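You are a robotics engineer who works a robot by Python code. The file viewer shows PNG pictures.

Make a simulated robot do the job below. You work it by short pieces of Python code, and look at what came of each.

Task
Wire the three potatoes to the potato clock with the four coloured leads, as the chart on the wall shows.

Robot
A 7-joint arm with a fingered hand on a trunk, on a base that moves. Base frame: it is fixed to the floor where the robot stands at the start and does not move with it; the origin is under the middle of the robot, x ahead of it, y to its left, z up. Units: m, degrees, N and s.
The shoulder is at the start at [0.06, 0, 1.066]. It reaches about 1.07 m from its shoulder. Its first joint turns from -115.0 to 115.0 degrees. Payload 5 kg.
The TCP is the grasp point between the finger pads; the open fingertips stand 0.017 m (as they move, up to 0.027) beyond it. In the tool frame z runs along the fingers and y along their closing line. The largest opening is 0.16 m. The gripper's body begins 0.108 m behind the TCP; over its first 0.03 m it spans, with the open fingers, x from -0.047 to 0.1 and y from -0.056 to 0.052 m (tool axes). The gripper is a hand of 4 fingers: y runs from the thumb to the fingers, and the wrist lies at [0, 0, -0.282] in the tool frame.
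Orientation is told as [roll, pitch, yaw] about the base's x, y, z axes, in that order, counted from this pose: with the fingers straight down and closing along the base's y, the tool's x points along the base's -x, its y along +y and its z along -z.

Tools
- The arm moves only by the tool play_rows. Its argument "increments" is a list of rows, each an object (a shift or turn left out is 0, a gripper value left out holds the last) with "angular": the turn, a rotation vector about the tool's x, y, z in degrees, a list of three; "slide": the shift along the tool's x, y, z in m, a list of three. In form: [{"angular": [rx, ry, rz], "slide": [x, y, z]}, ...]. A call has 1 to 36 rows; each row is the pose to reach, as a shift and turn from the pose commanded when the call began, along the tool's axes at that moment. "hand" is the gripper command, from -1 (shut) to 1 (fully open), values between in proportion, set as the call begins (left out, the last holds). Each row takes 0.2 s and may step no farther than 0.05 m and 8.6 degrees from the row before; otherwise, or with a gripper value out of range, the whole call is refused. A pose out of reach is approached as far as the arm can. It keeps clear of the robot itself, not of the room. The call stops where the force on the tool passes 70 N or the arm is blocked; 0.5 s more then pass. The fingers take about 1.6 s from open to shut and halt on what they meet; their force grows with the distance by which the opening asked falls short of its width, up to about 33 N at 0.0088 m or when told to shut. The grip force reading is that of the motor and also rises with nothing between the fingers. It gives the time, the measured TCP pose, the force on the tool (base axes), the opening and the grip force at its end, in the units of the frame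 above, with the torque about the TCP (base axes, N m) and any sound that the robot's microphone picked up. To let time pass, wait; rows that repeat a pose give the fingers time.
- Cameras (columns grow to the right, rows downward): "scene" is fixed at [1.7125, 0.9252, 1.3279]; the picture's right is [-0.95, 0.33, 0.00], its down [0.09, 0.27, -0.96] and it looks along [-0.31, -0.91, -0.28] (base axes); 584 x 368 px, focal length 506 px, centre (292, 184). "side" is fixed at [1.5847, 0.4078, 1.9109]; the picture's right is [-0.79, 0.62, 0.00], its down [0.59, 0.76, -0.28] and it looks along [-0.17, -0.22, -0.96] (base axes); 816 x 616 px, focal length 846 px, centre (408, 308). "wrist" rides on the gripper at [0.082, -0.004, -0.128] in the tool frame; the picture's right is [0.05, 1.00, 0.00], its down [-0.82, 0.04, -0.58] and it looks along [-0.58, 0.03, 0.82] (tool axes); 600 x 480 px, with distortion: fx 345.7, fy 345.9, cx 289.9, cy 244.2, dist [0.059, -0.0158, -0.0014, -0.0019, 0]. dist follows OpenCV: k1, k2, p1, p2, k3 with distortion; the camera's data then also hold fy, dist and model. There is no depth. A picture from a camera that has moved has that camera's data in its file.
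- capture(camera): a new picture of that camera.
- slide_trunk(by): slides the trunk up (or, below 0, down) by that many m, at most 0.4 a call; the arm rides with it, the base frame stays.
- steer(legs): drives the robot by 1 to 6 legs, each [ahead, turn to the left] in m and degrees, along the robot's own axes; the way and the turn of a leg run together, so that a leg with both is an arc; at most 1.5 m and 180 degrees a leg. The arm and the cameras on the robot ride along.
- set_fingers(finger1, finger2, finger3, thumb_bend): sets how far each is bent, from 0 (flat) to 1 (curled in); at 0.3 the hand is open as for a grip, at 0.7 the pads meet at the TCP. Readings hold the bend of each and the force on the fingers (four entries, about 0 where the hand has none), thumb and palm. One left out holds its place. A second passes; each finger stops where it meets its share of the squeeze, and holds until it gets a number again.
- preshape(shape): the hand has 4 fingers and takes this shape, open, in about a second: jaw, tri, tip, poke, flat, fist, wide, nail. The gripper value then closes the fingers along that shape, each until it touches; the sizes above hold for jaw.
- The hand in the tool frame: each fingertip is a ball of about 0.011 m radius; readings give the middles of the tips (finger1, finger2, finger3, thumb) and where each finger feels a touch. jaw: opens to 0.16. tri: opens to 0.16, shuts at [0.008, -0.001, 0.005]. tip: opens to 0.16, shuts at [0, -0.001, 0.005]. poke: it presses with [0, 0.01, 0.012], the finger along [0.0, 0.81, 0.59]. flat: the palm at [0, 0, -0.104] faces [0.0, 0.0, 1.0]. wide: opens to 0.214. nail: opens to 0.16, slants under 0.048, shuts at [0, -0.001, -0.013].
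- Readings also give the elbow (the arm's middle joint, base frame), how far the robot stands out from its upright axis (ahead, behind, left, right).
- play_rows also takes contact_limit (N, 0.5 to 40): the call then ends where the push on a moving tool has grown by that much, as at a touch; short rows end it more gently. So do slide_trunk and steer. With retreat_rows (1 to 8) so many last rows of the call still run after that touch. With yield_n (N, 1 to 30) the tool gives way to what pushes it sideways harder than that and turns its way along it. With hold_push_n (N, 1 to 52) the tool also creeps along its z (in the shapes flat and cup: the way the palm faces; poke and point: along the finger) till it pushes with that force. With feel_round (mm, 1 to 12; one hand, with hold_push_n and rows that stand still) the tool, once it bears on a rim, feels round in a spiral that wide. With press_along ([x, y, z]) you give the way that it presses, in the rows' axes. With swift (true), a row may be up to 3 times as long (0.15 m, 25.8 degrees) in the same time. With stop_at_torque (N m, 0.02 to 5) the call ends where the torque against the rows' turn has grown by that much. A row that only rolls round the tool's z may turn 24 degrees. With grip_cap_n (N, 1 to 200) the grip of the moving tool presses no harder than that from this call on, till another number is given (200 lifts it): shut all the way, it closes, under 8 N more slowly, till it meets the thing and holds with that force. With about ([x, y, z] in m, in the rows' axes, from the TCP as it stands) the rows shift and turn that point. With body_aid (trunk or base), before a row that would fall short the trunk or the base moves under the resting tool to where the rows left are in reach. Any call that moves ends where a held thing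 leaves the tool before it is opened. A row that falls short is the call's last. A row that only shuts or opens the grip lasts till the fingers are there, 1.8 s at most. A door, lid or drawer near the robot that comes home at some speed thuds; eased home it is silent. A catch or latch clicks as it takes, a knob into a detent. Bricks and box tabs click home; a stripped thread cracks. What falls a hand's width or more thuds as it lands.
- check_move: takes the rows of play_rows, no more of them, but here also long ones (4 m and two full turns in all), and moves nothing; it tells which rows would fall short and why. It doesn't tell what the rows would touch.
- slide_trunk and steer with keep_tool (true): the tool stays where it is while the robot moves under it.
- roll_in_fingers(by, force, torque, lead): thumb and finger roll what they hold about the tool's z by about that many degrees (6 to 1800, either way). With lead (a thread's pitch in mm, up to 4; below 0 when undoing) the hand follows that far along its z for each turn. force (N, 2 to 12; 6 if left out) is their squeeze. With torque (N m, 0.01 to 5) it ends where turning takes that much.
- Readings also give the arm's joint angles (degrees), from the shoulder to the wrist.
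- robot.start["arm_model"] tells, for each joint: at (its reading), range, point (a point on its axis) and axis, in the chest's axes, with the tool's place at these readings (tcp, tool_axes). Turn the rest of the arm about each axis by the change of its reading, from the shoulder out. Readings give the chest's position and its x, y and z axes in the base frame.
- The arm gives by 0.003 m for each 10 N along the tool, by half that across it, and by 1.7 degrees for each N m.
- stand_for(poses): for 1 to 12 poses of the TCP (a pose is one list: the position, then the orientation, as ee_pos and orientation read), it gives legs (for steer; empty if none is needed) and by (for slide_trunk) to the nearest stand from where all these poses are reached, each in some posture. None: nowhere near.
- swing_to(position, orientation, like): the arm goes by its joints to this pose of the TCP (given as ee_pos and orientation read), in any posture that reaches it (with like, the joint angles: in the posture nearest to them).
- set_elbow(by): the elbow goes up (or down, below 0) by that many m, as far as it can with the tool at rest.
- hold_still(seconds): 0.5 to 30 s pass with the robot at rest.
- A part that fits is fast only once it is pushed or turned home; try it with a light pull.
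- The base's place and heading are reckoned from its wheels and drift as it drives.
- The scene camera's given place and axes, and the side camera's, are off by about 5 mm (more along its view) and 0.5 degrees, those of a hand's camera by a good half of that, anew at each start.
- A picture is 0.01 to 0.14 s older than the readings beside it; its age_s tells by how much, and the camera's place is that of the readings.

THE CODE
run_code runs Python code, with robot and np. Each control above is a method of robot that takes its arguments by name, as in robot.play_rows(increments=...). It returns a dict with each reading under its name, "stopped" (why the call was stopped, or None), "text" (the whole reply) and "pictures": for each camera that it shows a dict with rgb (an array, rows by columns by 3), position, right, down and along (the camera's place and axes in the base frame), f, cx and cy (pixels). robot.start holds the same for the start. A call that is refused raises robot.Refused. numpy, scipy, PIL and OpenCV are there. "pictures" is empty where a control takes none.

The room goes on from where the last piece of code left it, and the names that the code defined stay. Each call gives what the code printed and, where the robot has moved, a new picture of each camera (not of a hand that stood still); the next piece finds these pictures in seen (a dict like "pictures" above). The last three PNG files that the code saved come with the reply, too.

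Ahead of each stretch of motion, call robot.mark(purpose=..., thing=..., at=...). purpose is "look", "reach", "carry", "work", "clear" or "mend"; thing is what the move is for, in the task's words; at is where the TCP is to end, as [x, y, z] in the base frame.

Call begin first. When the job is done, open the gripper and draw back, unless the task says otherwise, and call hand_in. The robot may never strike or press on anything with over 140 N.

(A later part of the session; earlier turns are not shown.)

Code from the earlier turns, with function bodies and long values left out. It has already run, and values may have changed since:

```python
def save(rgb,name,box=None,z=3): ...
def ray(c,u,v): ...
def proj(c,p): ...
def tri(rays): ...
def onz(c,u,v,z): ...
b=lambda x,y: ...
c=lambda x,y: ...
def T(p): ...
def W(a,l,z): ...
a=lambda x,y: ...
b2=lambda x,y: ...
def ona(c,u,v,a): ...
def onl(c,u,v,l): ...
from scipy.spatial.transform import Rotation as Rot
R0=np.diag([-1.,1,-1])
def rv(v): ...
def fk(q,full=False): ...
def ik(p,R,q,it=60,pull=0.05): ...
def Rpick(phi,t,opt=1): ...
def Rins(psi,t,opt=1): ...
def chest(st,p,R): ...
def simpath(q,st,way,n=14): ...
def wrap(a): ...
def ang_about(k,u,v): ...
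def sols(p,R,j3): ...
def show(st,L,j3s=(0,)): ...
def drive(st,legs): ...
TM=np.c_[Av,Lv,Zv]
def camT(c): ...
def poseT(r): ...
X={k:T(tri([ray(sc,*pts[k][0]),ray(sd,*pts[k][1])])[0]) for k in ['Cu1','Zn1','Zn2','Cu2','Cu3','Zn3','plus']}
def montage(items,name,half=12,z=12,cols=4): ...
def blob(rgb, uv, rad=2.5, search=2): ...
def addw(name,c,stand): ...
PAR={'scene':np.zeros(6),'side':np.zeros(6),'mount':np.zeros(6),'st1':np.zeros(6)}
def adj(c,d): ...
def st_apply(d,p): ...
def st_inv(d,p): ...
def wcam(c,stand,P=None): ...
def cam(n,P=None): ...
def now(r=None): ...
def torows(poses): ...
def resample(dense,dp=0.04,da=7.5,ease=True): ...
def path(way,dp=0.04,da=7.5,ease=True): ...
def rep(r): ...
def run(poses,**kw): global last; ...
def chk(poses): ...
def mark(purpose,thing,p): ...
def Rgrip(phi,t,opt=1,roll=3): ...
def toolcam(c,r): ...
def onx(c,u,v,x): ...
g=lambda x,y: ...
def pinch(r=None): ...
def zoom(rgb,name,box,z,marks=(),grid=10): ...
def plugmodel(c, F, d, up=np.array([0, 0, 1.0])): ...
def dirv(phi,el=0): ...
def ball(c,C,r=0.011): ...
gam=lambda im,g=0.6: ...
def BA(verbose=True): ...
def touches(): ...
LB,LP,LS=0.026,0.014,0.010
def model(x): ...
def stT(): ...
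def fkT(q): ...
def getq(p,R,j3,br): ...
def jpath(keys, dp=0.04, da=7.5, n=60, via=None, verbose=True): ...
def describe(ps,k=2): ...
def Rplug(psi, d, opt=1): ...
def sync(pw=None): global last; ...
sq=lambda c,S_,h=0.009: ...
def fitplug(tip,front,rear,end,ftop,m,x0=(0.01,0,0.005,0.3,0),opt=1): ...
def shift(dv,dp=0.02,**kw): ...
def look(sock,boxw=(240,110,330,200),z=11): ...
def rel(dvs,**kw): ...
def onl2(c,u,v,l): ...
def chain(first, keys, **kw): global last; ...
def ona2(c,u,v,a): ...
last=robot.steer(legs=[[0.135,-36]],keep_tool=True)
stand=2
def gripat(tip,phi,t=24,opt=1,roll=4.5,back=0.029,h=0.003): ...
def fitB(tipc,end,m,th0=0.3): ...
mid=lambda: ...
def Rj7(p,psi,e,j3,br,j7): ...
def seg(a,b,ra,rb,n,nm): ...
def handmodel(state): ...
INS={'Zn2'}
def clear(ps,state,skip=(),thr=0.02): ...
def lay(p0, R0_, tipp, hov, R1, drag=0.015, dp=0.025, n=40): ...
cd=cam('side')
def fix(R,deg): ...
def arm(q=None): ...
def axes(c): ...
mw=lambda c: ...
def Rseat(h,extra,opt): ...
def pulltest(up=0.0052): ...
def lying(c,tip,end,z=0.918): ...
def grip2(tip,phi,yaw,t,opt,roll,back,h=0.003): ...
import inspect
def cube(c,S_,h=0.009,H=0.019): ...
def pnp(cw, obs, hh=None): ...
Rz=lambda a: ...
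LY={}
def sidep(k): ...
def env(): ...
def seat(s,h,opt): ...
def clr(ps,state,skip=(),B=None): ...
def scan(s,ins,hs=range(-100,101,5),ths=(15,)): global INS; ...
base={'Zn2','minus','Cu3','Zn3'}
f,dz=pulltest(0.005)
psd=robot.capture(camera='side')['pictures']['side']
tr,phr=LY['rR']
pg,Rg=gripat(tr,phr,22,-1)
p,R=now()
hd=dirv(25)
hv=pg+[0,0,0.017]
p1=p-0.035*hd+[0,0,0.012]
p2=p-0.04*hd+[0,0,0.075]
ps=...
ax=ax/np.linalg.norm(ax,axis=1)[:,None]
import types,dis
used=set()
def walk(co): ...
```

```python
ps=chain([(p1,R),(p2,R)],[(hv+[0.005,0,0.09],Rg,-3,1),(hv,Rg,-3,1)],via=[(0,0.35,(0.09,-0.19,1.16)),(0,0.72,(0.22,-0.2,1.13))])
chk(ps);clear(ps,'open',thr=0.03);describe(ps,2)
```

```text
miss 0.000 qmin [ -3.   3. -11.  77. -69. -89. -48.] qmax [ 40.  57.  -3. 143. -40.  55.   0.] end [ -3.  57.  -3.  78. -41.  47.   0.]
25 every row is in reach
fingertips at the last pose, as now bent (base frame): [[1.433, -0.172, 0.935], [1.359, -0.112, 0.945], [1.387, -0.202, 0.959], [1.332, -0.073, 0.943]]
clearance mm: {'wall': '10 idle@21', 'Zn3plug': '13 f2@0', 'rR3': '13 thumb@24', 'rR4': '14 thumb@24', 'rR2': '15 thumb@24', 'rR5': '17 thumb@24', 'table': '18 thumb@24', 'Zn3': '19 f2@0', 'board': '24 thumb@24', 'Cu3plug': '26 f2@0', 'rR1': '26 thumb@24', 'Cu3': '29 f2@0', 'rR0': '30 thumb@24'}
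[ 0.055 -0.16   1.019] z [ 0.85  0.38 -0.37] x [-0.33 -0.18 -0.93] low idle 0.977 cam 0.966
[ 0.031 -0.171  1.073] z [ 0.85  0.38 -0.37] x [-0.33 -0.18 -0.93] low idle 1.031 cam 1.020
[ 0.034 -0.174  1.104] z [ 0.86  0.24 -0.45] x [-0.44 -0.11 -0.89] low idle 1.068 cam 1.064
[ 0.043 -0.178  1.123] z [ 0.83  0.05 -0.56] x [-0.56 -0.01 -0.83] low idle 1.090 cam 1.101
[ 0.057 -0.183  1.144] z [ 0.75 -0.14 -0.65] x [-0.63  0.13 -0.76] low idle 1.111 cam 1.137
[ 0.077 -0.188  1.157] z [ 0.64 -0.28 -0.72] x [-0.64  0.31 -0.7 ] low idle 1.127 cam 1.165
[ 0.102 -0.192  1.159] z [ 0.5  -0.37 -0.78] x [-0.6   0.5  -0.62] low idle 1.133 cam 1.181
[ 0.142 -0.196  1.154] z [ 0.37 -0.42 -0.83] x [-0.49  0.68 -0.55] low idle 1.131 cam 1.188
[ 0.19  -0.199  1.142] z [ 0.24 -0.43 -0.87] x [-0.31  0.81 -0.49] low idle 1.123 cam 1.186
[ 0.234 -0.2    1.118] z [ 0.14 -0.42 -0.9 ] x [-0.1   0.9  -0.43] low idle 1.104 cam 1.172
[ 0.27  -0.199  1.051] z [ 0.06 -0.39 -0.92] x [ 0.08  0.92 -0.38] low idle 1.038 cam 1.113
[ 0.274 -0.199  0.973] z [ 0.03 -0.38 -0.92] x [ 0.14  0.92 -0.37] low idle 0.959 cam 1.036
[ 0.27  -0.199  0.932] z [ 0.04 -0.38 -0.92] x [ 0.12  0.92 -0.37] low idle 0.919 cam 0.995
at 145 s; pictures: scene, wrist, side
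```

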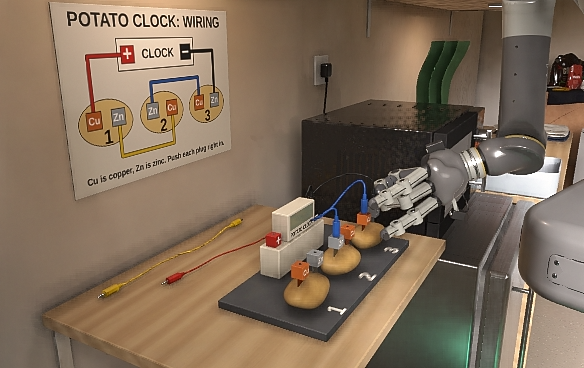

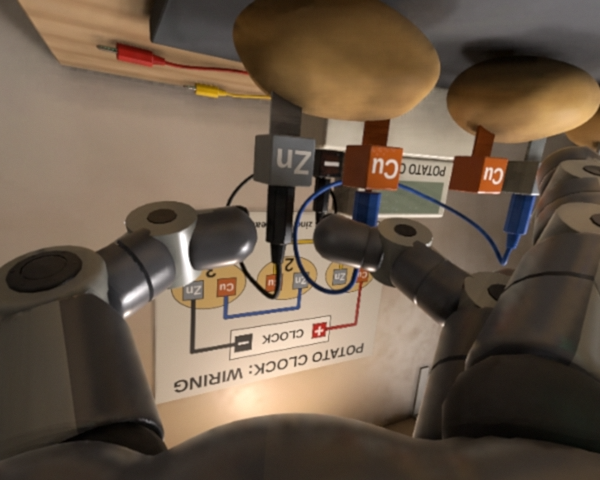

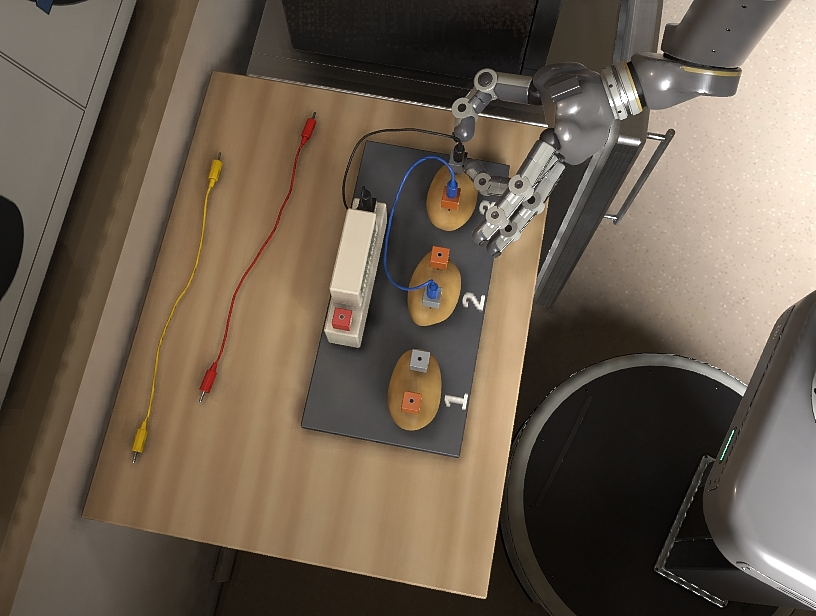

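```python
hv=pg+[-0.002,0,0.017]
ps=chain([(p1,R),(p2,R)],[(hv+[-0.002,0,0.09],Rg,-3,1),(hv,Rg,-3,1)],via=[(0,0.35,(0.09,-0.19,1.145)),(0,0.72,(0.215,-0.2,1.125))])
r=robot.check_move(increments=torows(ps));print(r['text'][:100]);clear(ps,'open',thr=0.02)
assert 'every row' in r['text']
mark('reach','red lead, right plug',pg)
run(ps,hand=-0.72)
pw=sync();cw=wcam(camT(pw),stand);p,R=now();print(p-pg,np.degrees(Rot.from_matrix(R.T@Rg).as_rotvec()))
zoom(gam(pw['rgb'],0.7),'a.png',(220,150,360,330),6,plugmodel(cw,tr-LP*dirv(phr),dirv(phr)),5)
```

```text
miss 0.000 qmin [ -3.   5. -11.  79. -69. -89. -48.] qmax [ 40.  57.  -3. 143. -40.  54.   0.] end [ -3.  57.  -3.  79. -41.  47.   0.]
every row is in reach
fingertips at the last pose, as now bent (base frame): [[1.432, -0.17, 0.935],
clearance mm: {'Zn3plug': '13 f2@0', 'rR4': '14 f2@24', 'rR3': '15 thumb@24', 'rR2': '16 f2@24', 'wall': '17 idle@23', 'rR5': '18 f2@24', 'table': '18 thumb@24', 'Zn3': '19 f2@0'}
stop None | p [ 0.2661 -0.1986  0.9311] | F [-0.7333 -0.6872 -0.1   ] | w 0.0224 g 0.0 | ff [0.0, 0.1, 0.1, 0.0, 0.1, 0.0] | q [-9.0, 57.5, -12.2, 78.8, -29.5, 44.1, -5.7]
   tips [[0.0302, 0.1255, -0.0157], [0.0003, 0.0219, -0.0105], [-0.0297, 0.1249, -0.0144], [0.0002, -0.0239, -0.0141]] {"joints allow a turn about the tool's z of": [240.0, -180.0], 'stops so far': '2, the hardest at 73 N'}
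[-0.0056  0.0001  0.0151] [-0.0224  0.2439  0.0427]
at 151 s; pictures: scene, wrist, side, a.png
```

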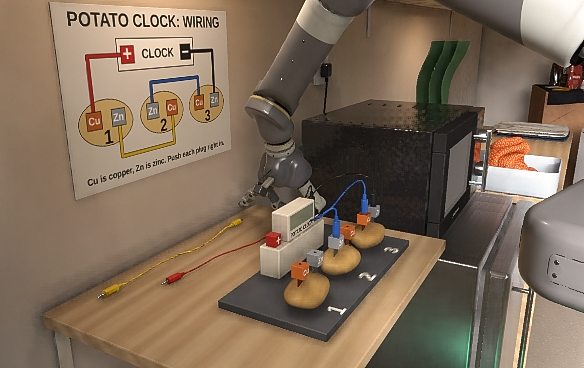

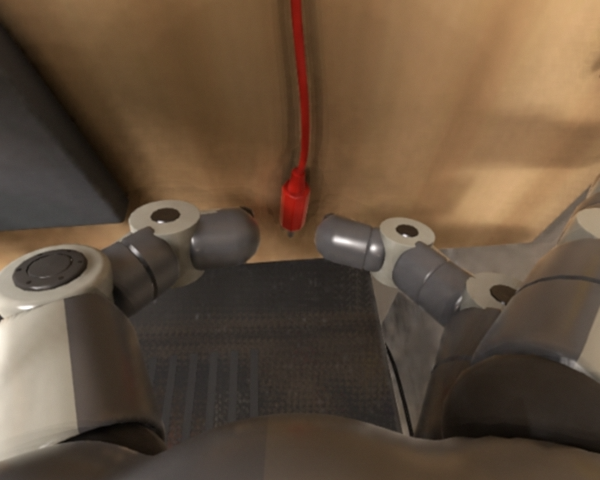

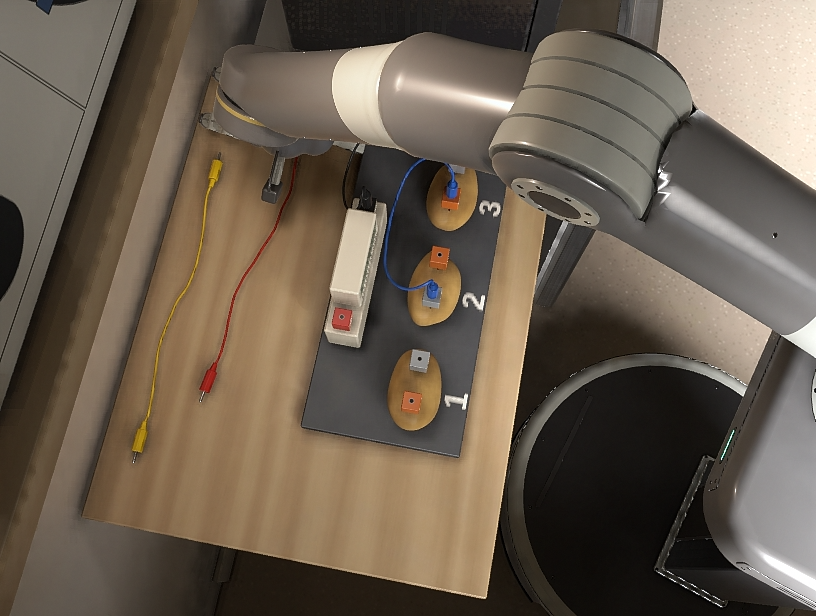

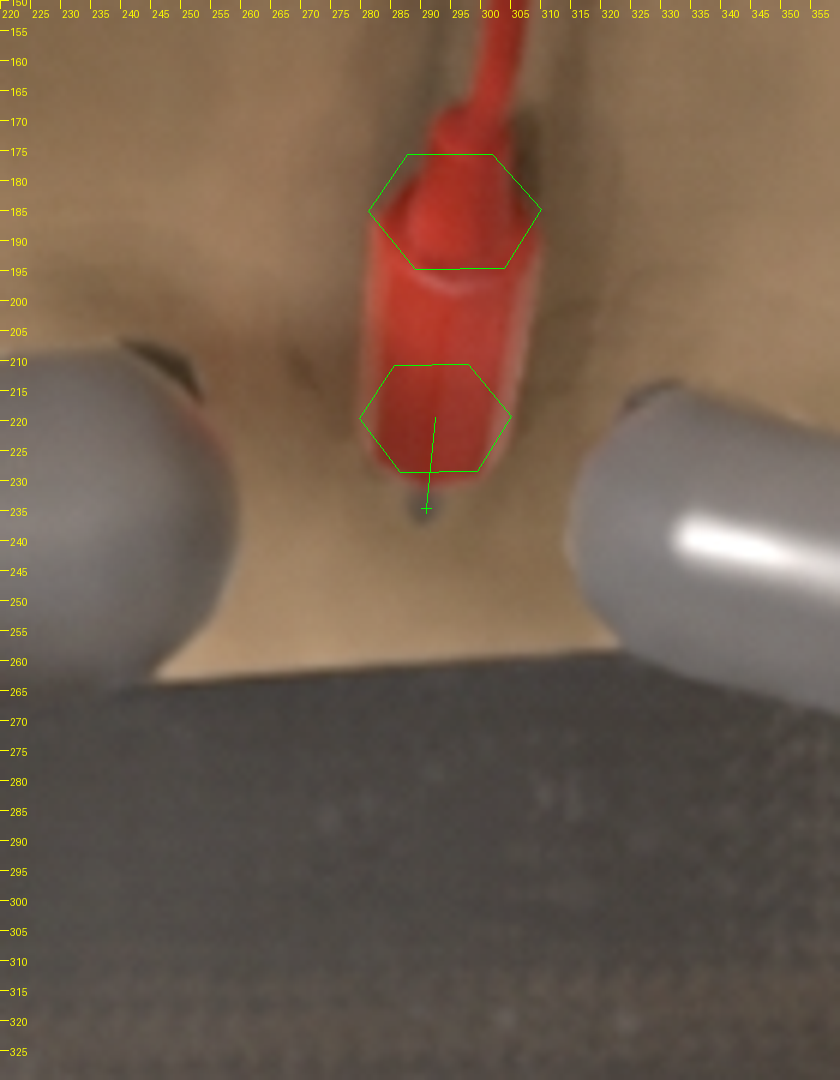

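```python
pg2=pg+np.array([-0.0004,-0.001,0]);p,R=now();d=pg2-p;print(d)
r=rel([d*np.array([0.7,0.7,0.25]),d*np.array([1,1,0.55]),d*np.array([1,1,0.85]),d],contact_limit=2)
pw=sync();print(now()[0]-pg2);cw=wcam(camT(pw),stand)
zoom(gam(pw['rgb'],0.7),'a.png',(220,150,360,300),6,plugmodel(cw,tr-LP*dirv(phr),dirv(phr)),grid=5)
```

```text
[ 0.0052 -0.0011 -0.0151]
stop None | p [ 0.2718 -0.1996  0.9161] | F [-0.2449  0.4796  0.2   ] | w 0.0224 g 0.1 | ff [0.0, 0.1, 0.0, 0.0, 0.1, 0.0] | q [-8.8, 59.6, -12.1, 76.7, -29.3, 44.1, -5.5]
   tips [[0.0302, 0.1255, -0.0157], [0.0003, 0.0219, -0.0105], [-0.0297, 0.1249, -0.0144], [0.0002, -0.0239, -0.0141]] {"joints allow a turn about the tool's z of": [240.0, -180.0], 'stops so far': '2, the hardest at 73 N'}
[-0.0007 -0.0006  0.0018]
at 152 s; pictures: scene, wrist, side, a.png
```

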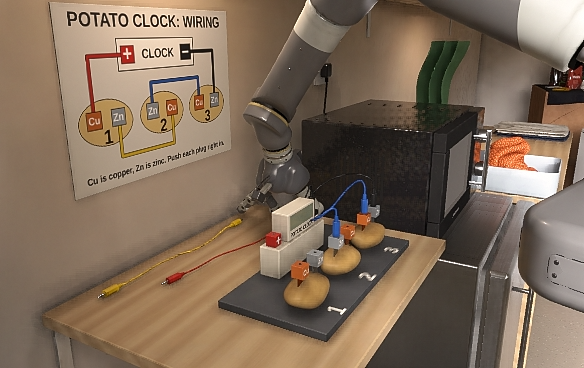

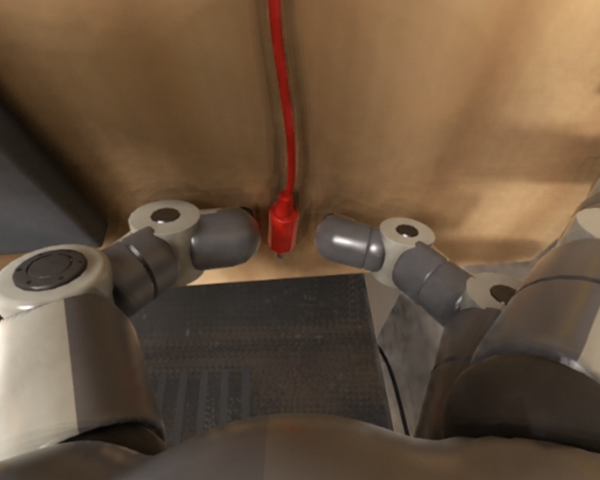

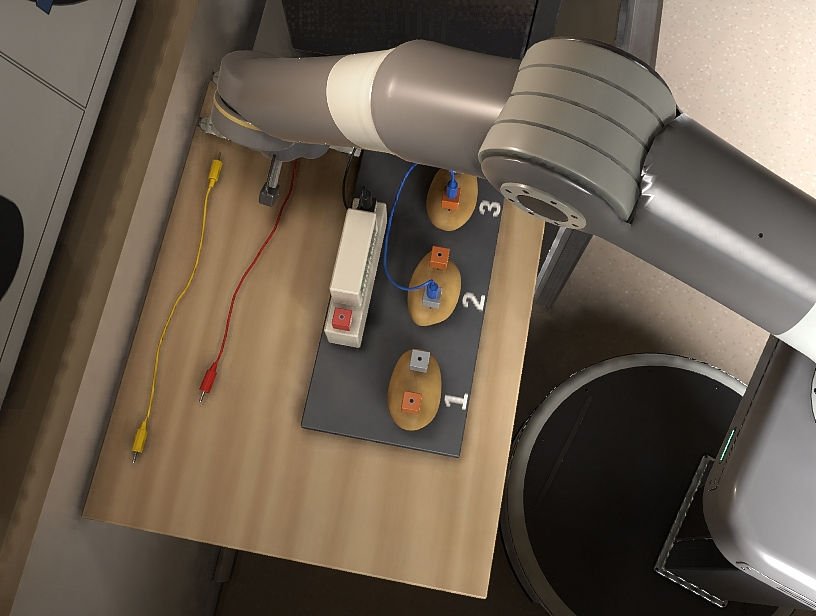

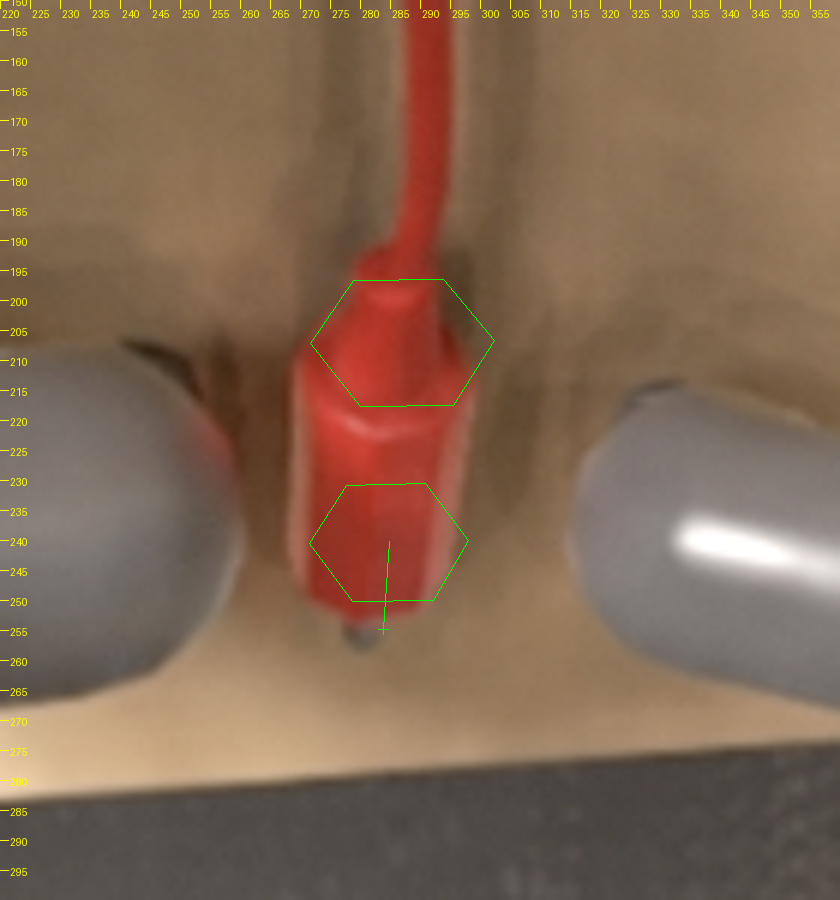

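```python
r=rel([(-0.0005,0,-0.0003)],hand=-1,grip_cap_n=10);pw=sync()
zoom(gam(pw['rgb'],0.6),'a.png',(240,160,330,290),7,grid=5)
ff=r['finger forces']
if ff[1]>2.5 and ff[4]>2.5 and r['gripper_width']>0.002:
    mark('carry','red lead, first plug to Cu of potato 1',X['Cu1']+[0,0,0.016])
    r=rel([(0,z*0.25,z) for z in(0.0007,0.0015,0.003,0.006,0.012,0.019,0.025)]);pw=sync()
    zoom(gam(pw['rgb'],0.6),'b.png',(240,160,330,290),7,grid=5)
```

```text
stop None | p [ 0.2732 -0.1991  0.9175] | F [0.6485 0.8941 0.9   ] | w 0.003 g 10.1 | ff [1.4, 9.1, 0.1, 0.0, 8.9, 0.1] | q [-8.8, 59.5, -12.1, 76.8, -29.3, 43.9, -5.5]
   tips [[0.0301, 0.1145, -0.0069], [-0.0003, 0.0112, -0.0109], [-0.03, 0.1115, -0.0044], [0.0002, -0.0182, -0.0134]] {'touch': [[0.0339, 0.1124, 0.0025], [-0.0003, 0.004, -0.0016], None, [0.0, -0.0101, -0.0021]], "joints allow a turn about the tool's z of": [240.0, -180.0], 'stops so far': '2, the hardest at 73 N'}
stop None | p [ 0.2717 -0.1917  0.9414] | F [ 1.0257 -0.4979  0.7   ] | w 0.003 g 9.9 | ff [0.0, 9.0, 0.1, 0.0, 8.9, 0.1] | q [-9.6, 56.7, -12.2, 78.4, -29.5, 45.4, -6.2]
   tips [[0.0295, 0.106, -0.0002], [-0.0003, 0.0112, -0.0109], [-0.0308, 0.0944, 0.0051], [0.0002, -0.0182, -0.0134]] {'touch': [None, [0.0003, 0.0041, -0.0013], None, [-0.0003, -0.0096, -0.002]], "joints allow a turn about the tool's z of": [240.0, -180.0], 'stops so far': '2, the hardest at 73 N'}
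at 156 s; pictures: scene, wrist, side, a.png, b.png
```

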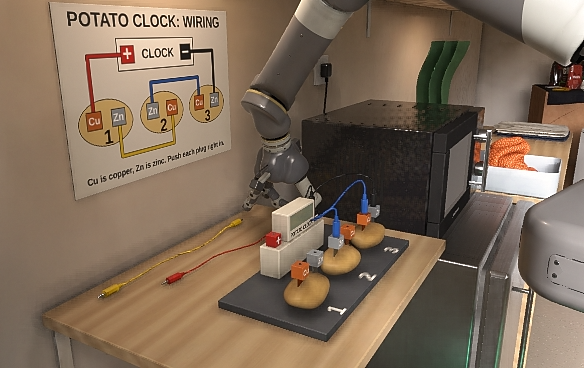

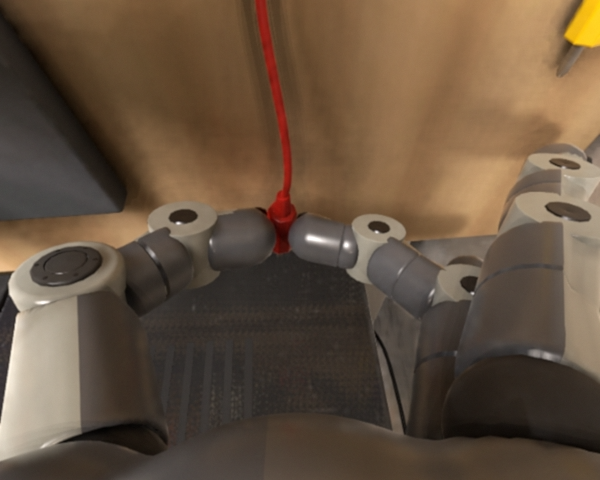

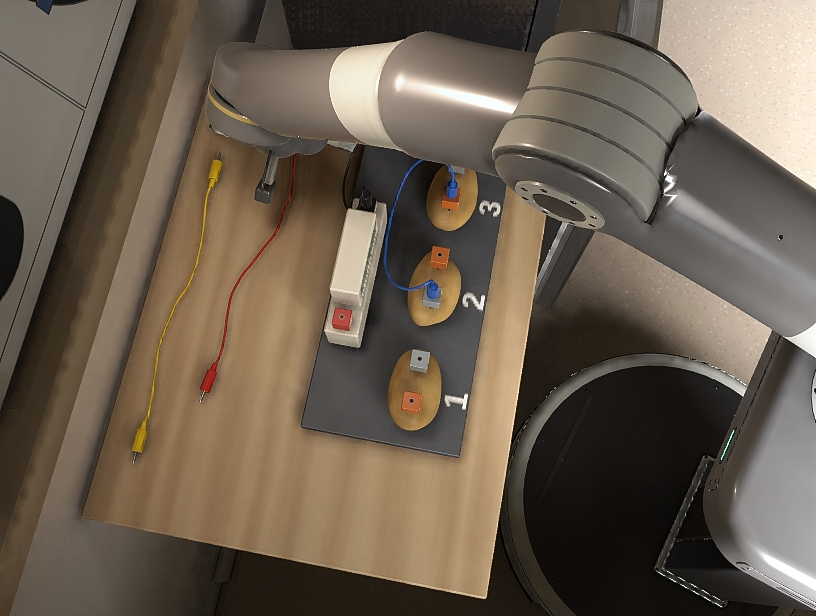

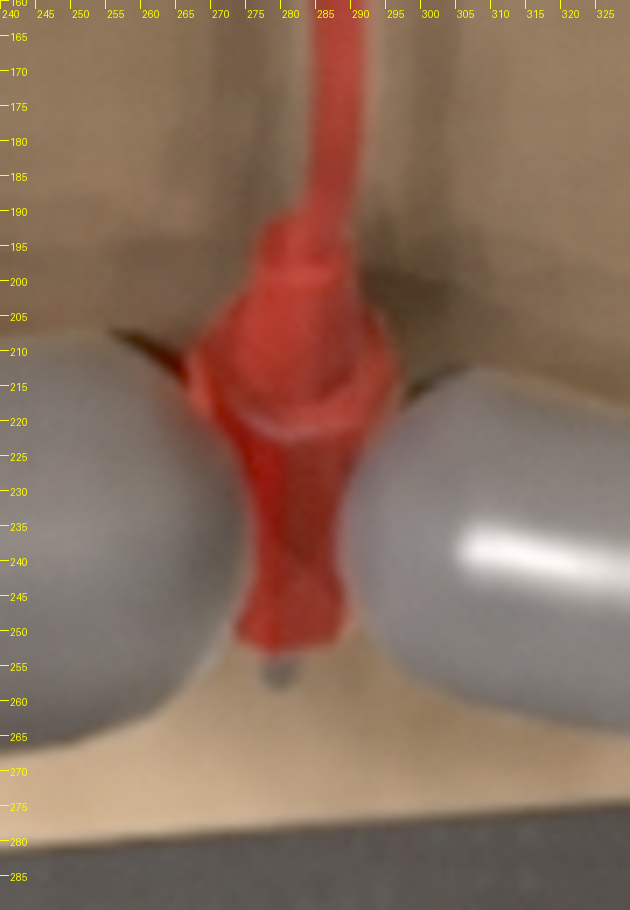

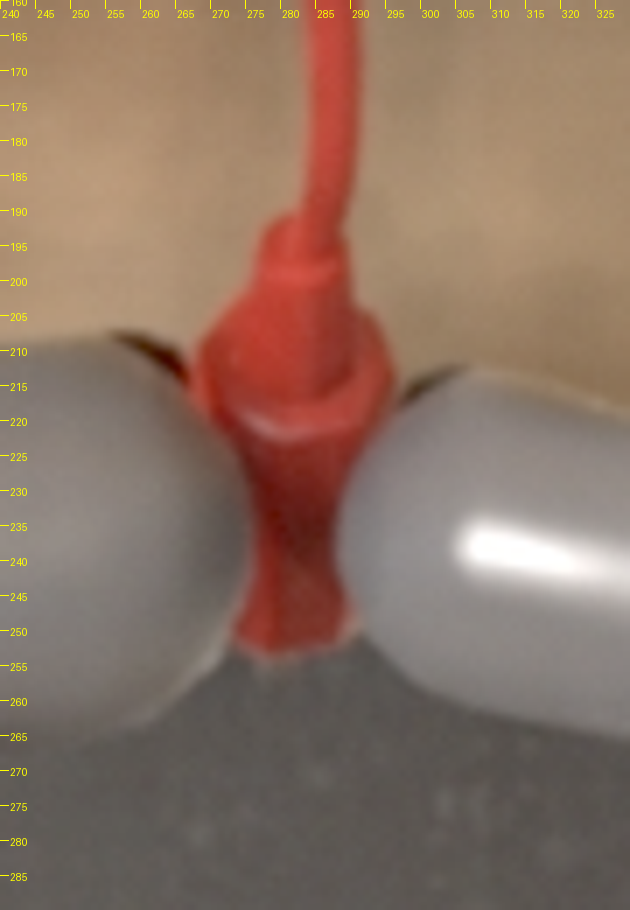

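```python
Fh,dh=fitB((280,255.7),(283,194.5),mid(),th0=0.38)
for h in(-35,-45,-55,-65):
    Rs_=Rplug(h,dh,-1);print(h,getq(X['Cu1']-Rs_@Fh,Rs_,-8,1).round(),getq(X['Cu1']+[0,0,0.13],Rs_,-8,1).round())
def dragsim(ps,E0,phi0,Lc=0.302,Lt=0.03):
    E=np.array(E0,float);G=E+Lt*dirv(phi0)
    for p_,R_ in ps:
        H=p_+R_@(Fh-(LB+LS)*dh);dz=H[2]-E[2];hm=np.sqrt(max(Lc**2-dz**2,1e-6));v=(H-E)*[1,1,0];n=np.linalg.norm(v)
        for _ in range(10):
            if n>hm:
                E=E+v/n*(n-hm)/10;g=G-E;G=E+Lt*g/np.linalg.norm(g)
    g=G-E;return E,np.degrees(np.arctan2(g[1],g[0]))
Rs_=Rplug(-55,dh,-1);hov=X['Cu1']+[0,0,0.030]-Rs_@(Fh+LP*dh);print(hov)
p,R=now();top=np.array([0.055,0.142,1.125])
ps=chain([(p+[0,0.02,0.05],R)],[(top,Rs_,-8,1),(hov,Rs_,-8,1)],via=[(0,0.3,(0.255,-0.08,1.08)),(0,0.68,(0.16,0.075,1.135))])
chk(ps);clear(ps,'shut',thr=0.035);describe(ps,2)
E0=LY['rL'][0]-0.05*dirv(LY['rL'][1]);print(dragsim(ps,E0,LY['rL'][1]))
```

```text
F [-0.0145 -0.003   0.0042] d [-0.9285  0.0008  0.3715] theta 21.8 [0.1 0.  0.3 0.  0.1 0.  0.1 0. ]
-35 [ -69.   44.   -8.  142. -124.   75. -103.] [ -68.   21.   -8.  147. -117.   75. -123.]
-45 [ -69.   45.   -8.  136. -109.   74. -110.] [ -69.   24.   -8.  140. -105.   78. -130.]
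-55 [ -69.   46.   -8.  129.  -97.   75. -118.] [ -68.   28.   -8.  132.  -96.   82. -136.]
-65 [ -67.   48.   -8.  121.  -88.   79. -126.] [ -67.   31.   -8.  125.  -89.   88. -141.]
[0.0629 0.1394 1.0593]
miss 0.000 qmin [ -69.   27.  -12.   81.  -97.   49. -134.] qmax [-11.  51.  -8. 134. -31.  82.  -7.] end [ -68.   39.   -8.  131.  -97.   77. -124.]
34 would fall short: row 28, 29, 30, 31, 32, 33, 34 (row 28: the arm would meet the robot's body; short by 0.001 m and 25.0 degrees; another posture of the arm reaches the last pose; with body_aid the robot looks for a place from which the rows are in reach)
fingertips at the last pose, as now bent (base frame): [[1.359, 0.294, 1.088], [1.456, 0.292, 1.064], [1.374, 0.308, 1.03], [1.485, 0.286, 1.065]]
clearance mm: {'display': '1 idle@18', 'table': '23 idle@0', 'yR0': '27 idle@0', 'rR4': '31 thumb@0', 'yR1': '31 idle@0', 'plus': '32 idle@21', 'rR3': '32 thumb@0', 'rR5': '33 thumb@0', 'yR2': '34 idle@0', 'rR2': '34 f2@0'}
[ 0.269 -0.189  0.954] z [ 0.04 -0.38 -0.92] x [ 0.12  0.92 -0.38] low idle 0.941 cam 1.016
[ 0.269 -0.17   0.996] z [ 0.03 -0.39 -0.92] x [ 0.04  0.92 -0.39] low idle 0.978 cam 1.056
[ 0.268 -0.159  1.01 ] z [ 0.01 -0.43 -0.9 ] x [-0.21  0.88 -0.42] low idle 0.977 cam 1.065
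[ 0.267 -0.147  1.025] z [-0.01 -0.47 -0.88] x [-0.45  0.79 -0.42] low idle 0.977 cam 1.078
[ 0.265 -0.133  1.039] z [-0.02 -0.52 -0.86] x [-0.66  0.65 -0.38] low idle 0.978 cam 1.094
[ 0.263 -0.118  1.053] z [-0.03 -0.56 -0.83] x [-0.82  0.48 -0.3 ] low idle 0.981 cam 1.112
[ 0.259 -0.101  1.066] z [-0.03 -0.61 -0.79] x [-0.94  0.29 -0.19] low idle 0.986 cam 1.133
[ 0.256 -0.083  1.078] z [-0.02 -0.66 -0.75] x [-0.99  0.09 -0.05] low idle 0.994 cam 1.154
[ 0.249 -0.061  1.09 ] z [ 0.   -0.7  -0.71] x [-0.99 -0.1   0.1 ] low idle 0.999 cam 1.177
[ 0.238 -0.035  1.102] z [ 0.03 -0.75 -0.66] x [-0.92 -0.27  0.27] low idle 1.006 cam 1.201
[ 0.221 -0.005  1.114] z [ 0.07 -0.78 -0.62] x [-0.8  -0.41  0.43] low idle 1.018 cam 1.224
[0.201 0.026 1.125] z [ 0.13 -0.81 -0.57] x [-0.64 -0.51  0.58] low idle 1.032 cam 1.244
[0.177 0.057 1.133] z [ 0.21 -0.83 -0.52] x [-0.44 -0.55  0.71] low idle 1.048 cam 1.260
[0.149 0.085 1.135] z [ 0.29 -0.83 -0.47] x [-0.23 -0.54  0.81] low idle 1.061 cam 1.267
[0.109 0.112 1.133] z [ 0.39 -0.82 -0.42] x [-0.02 -0.47  0.88] low idle 1.074 cam 1.268
[0.065 0.136 1.129] z [ 0.5  -0.78 -0.39] x [ 0.16 -0.35  0.92] low idle 1.085 cam 1.263
[0.06  0.14  1.073] z [ 0.54 -0.76 -0.37] x [ 0.22 -0.3   0.93] low idle 1.035 cam 1.205
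(array([0.2595, 0.1272, 0.918 ]), np.float64(19.487205110712942))
at 156 s; pictures: scene, wrist, side
```

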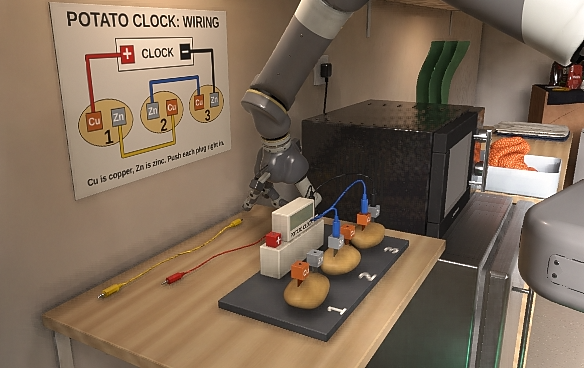

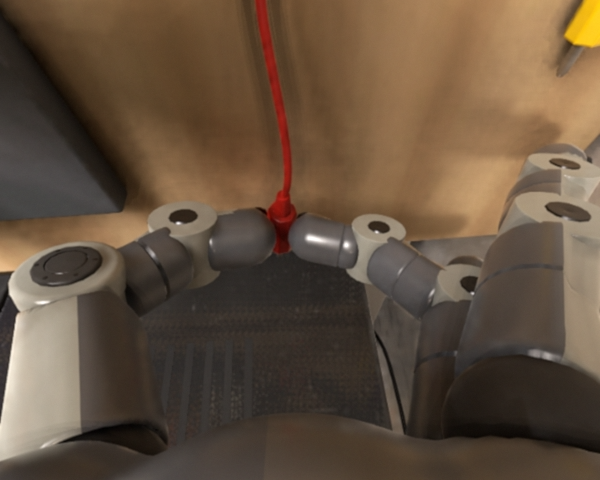

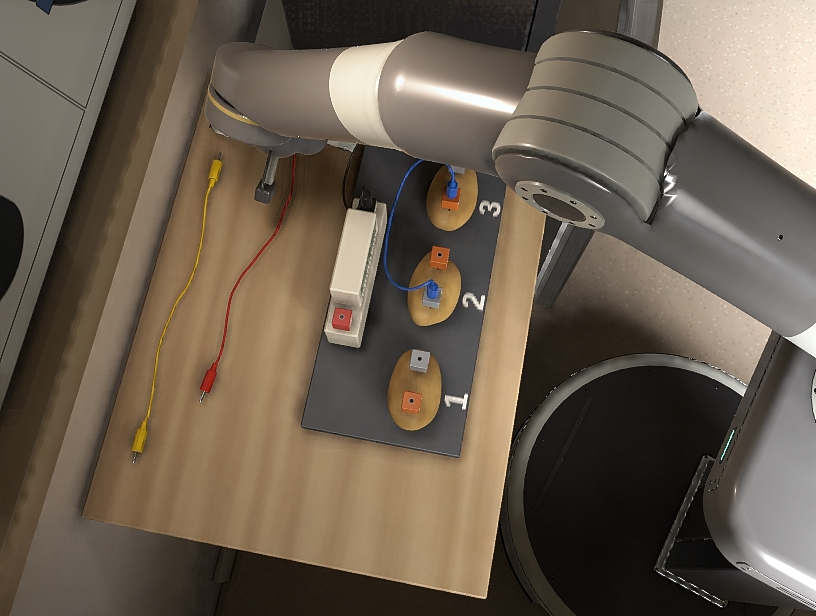

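```python
def chk2(ps,n=36):
    idx=np.unique(np.linspace(0,len(ps)-1,min(n,len(ps))).round().astype(int))
    r=robot.check_move(increments=torows([ps[i] for i in idx]));t=r['text'].split('\nfingertips')[0];print(len(ps),t[:420]);return 'every row' in t
for h in(-25,-35,-45,-55,-65,-75,-85):
    Rs_=Rplug(h,dh,-1);hov=X['Cu1']+[0,0,0.030]-Rs_@(Fh+LP*dh)
    try:
        ps=chain([(p+[0,0.02,0.05],R)],[(top,Rs_,-8,1),(hov,Rs_,-8,1)],via=[(0,0.3,(0.265,-0.07,1.11)),(0,0.68,(0.18,0.085,1.16))],verbose=False)
        print(h,end=' ');chk2(ps+[(hov-[0,0,0.045],Rs_)])
    except Exception as ex_:print(h,'x',ex_)
```

```text
-25 x list index out of range
-35 x list index out of range
-45 36 would fall short: row 28, 29, 30, 31, 32, 33, 34, 35, 36 (row 28: joint 5, 7 at its end (1 is at the shoulder); short by 0.003 m and 31.0 degrees; another posture of the arm reaches the last pose; with body_aid the robot looks for a place from which the rows are in reach)
-55 35 would fall short: row 28, 29, 30, 31, 32, 33, 34, 35 (row 28: joint 5, 7 at its end (1 is at the shoulder); short by 0.003 m and 26.0 degrees; another posture of the arm reaches the last pose; with body_aid the robot looks for a place from which the rows are in reach)
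-65 34 would fall short: row 28, 29, 30, 31, 32, 33, 34 (row 28: the arm would meet the robot's body; short by 0.012 m and 3.0 degrees; another posture of the arm reaches the last pose; with body_aid the robot looks for a place from which the rows are in reach)
-75 33 would fall short: row 28, 29, 30, 31, 32, 33 (row 28: the arm would meet the robot's body; short by 0.011 m and 2.0 degrees; another posture of the arm reaches the last pose; with body_aid the robot looks for a place from which the rows are in reach)
-85 32 would fall short: row 29, 30 (row 29: the arm would meet the robot's body; short by 0.027 m and 3.0 degrees; another posture of the arm reaches the last pose; with body_aid the robot looks for a place from which the rows are in reach)
at 156 s; pictures: scene, wrist, side
```

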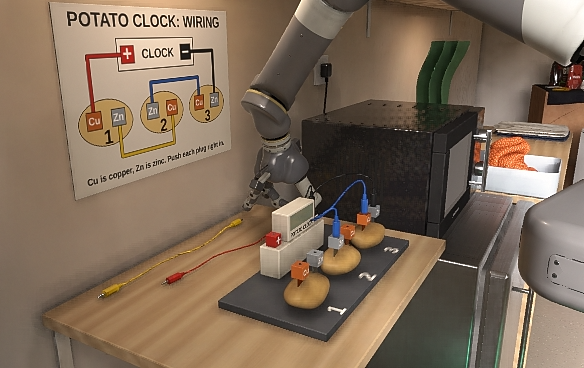

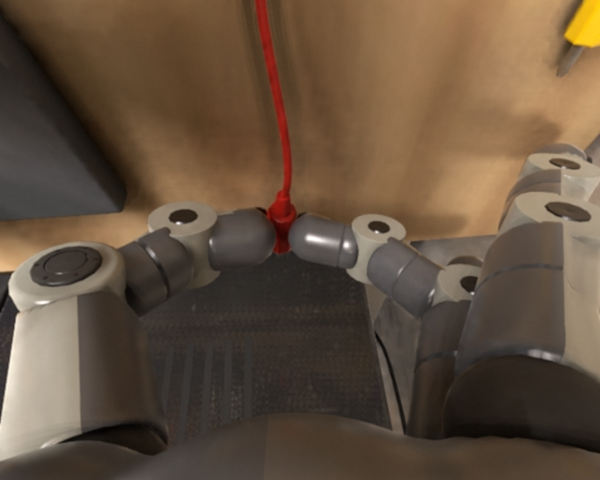

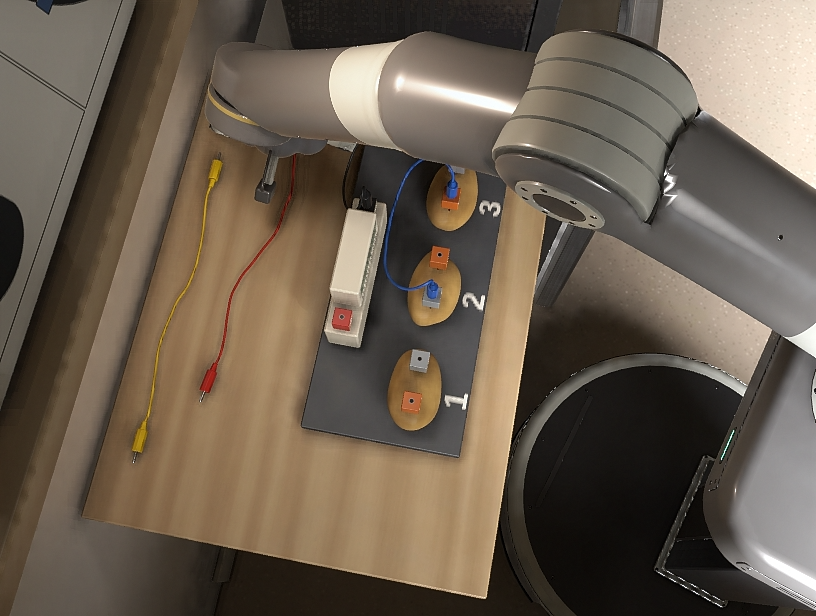

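```python
def chk3(ps,n=36):
    idx=np.unique(np.linspace(0,len(ps)-1,min(n,len(ps))).round().astype(int))
    r=robot.check_move(increments=torows([ps[i] for i in idx]));return r,idx
Rs_=Rplug(-70,dh,-1)
for tp in([0.055,0.142,1.125],[0.063,0.14,1.06],[0.063,0.14,1.02],[0.11,0.14,1.125],[0.16,0.14,1.125],[0.063,0.09,1.06],[0.063,-0.03,1.06]):
    tp=np.array(tp)
    ps=chain([(p+[0,0.02,0.05],R)],[(tp,Rs_,-8,1)],via=[(0,0.3,(0.265,-0.07,1.11)),(0,0.68,(0.2,tp[1]-0.05,1.13))],verbose=False)
    print(tp,getq(tp,Rs_,-8,1).round(),end=' ');chk2(ps)
r,idx=chk3(ps);print(r.keys())
```

```text
[0.055 0.142 1.125] [ -66.   33.   -8.  122.  -85.   90. -142.] 31 would fall short: row 27, 28, 29, 30, 31 (row 27: joint 5, 7 at its end (1 is at the shoulder); short by 0.002 m and 29.0 degrees; another posture of the arm reaches the last pose; with body_aid the robot looks for a place from which the rows are in reach)
[0.063 0.14  1.06 ] [ -66.   42.   -8.  120.  -85.   85. -135.] 32 would fall short: row 28, 29, 30, 31, 32 (row 28: joint 5, 7 at its end (1 is at the shoulder); short by 0.003 m and 37.0 degrees; another posture of the arm reaches the last pose; with body_aid the robot looks for a place from which the rows are in reach)
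[0.063 0.14  1.02 ] [ -66.   48.   -8.  118.  -84.   82. -130.] 32 would fall short: row 28, 29, 30, 31, 32 (row 28: the arm would meet the robot's body; short by 0.002 m and 39.0 degrees; another posture of the arm reaches the last pose; with body_aid the robot looks for a place from which the rows are in reach)
[0.11  0.14  1.125] [ -62.   36.   -8.  115.  -88.   90. -147.] 31 would fall short: row 29, 30, 31 (row 29: the arm would meet the robot's body; short by 0.011 m and 7.0 degrees; another posture of the arm reaches the last pose; with body_aid the robot looks for a place from which the rows are in reach)
[0.16  0.14  1.125] [ -58.   40.   -8.  107.  -90.   90. -151.] 31 every row is in reach
[0.063 0.09  1.06 ] [ -61.   40.   -8.  125.  -89.   81. -130.] 31 would fall short: row 28, 29, 30, 31 (row 28: the arm would meet the robot's body; short by 0.015 m and 7.0 degrees; another posture of the arm reaches the last pose; with body_aid the robot looks for a place from which the rows are in reach)
[ 0.063 -0.03   1.06 ] [ -45.   38.   -8.  134. -105.   75. -120.] 31 every row is in reach
dict_keys(['stopped', 'text', 'every row is in reach', 'fingertips at the last pose, as now bent (base frame)', 'pictures'])
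at 156 s; pictures: scene, wrist, side
```

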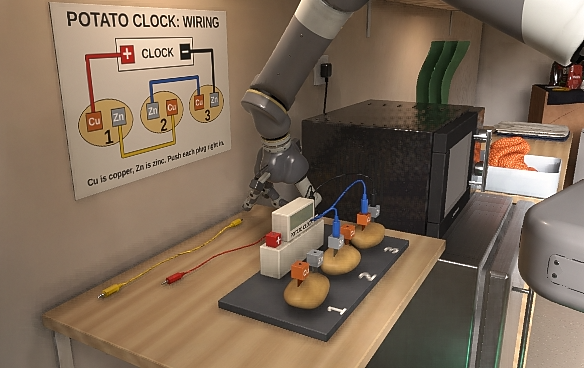

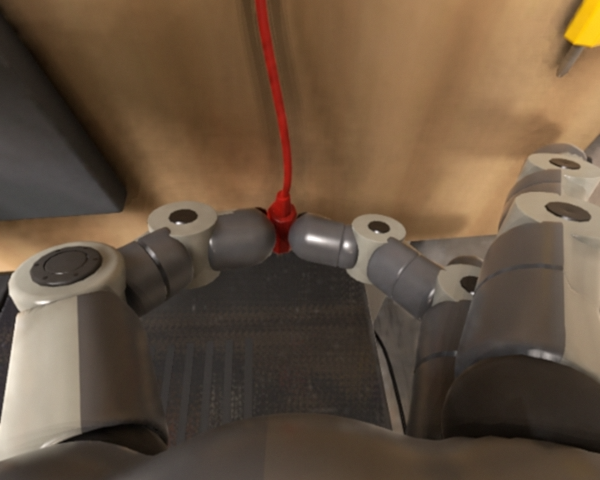

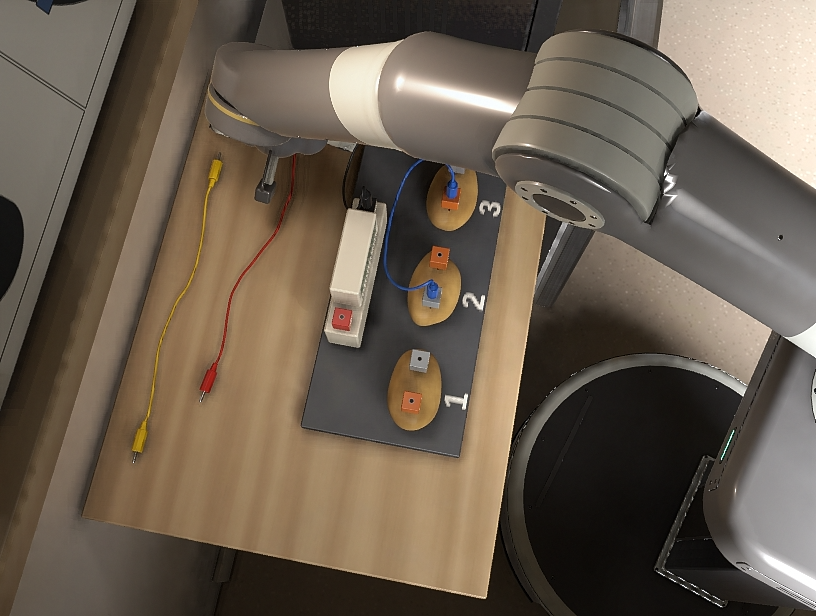

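```python
RA=Rplug(-70,dh*[-1,1,1],1)
for tp in([0.063,0.14,1.06],[0.063,0.14,1.02],[0.063,0.09,1.02]):
    tp=np.array(tp)
    ps=chain([(p+[0,0.02,0.05],R)],[(tp,RA,-8,1)],via=[(0,0.3,(0.265,-0.07,1.11)),(0,0.68,(0.2,tp[1]-0.05,1.13))],verbose=False)
    print('A',tp,getq(tp,RA,-8,1).round(),end=' ');chk2(ps)
tp=np.array([0.063,0.14,1.02]);show(stT(),[('B-70',(tp,Rs_))],(-40,-20,0,20,40,60))
d_=PAR['st%d'%stand]
def basepose(p_,R_):
    pb=W(*st_inv(d_,np.array(p_)));Rb=TM@rv(d_[3:]).T@R_
    return [float(x) for x in pb]+[float(x) for x in Rot.from_matrix(Rb@R0.T).as_euler('xyz',degrees=True)]
print(basepose(*now()),last['ee_pos'],last['orientation'])
print(robot.stand_for(poses=[basepose(tp,Rs_),basepose(top,Rs_)])['text'])
```

```text
A [0.063 0.14  1.06 ] [-66.  42.  -8. 120. -84.  85.  45.] 17 every row is in reach
A [0.063 0.14  1.02 ] [-66.  48.  -8. 118. -84.  82.  50.] 17 every row is in reach
A [0.063 0.09  1.02 ] [-61.  47.  -8. 123. -89.  79.  55.] 16 every row is in reach
(np.float64(-0.42282824137455505), np.float64(0.10852137696652868), np.float64(1.264034312558985), np.float64(-17.396835524443183))
 B-70      [-94, 58, -40, 118, -51, 60, -141] [161, -60, 71] | [-76, 50, -20, 118, -74, 73, -132] [147, -73, 89] | [-58, 48, 0, 118, -90, 88, -130] [141, -88, 102] | [-40, 50, 20, 118, -107, 105, -132] [139, -105, 114] | [-23, 58, 40, 118, -129, 128, -142] [143, -128, 130] | 
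[1.346164894225135, -0.09301672957553919, 0.9415501492596258, 4.941677639606239, -22.12880528813569, -146.32280582402123] [np.float64(1.346164894225135), np.float64(-0.09301672957553922), np.float64(0.9415501492596258)] [np.float64(4.941677639606239), np.float64(-22.12880528813569), np.float64(-146.32280582402123)]
legs: []
by: 0.0
at 156 s; pictures: scene, wrist, side
```

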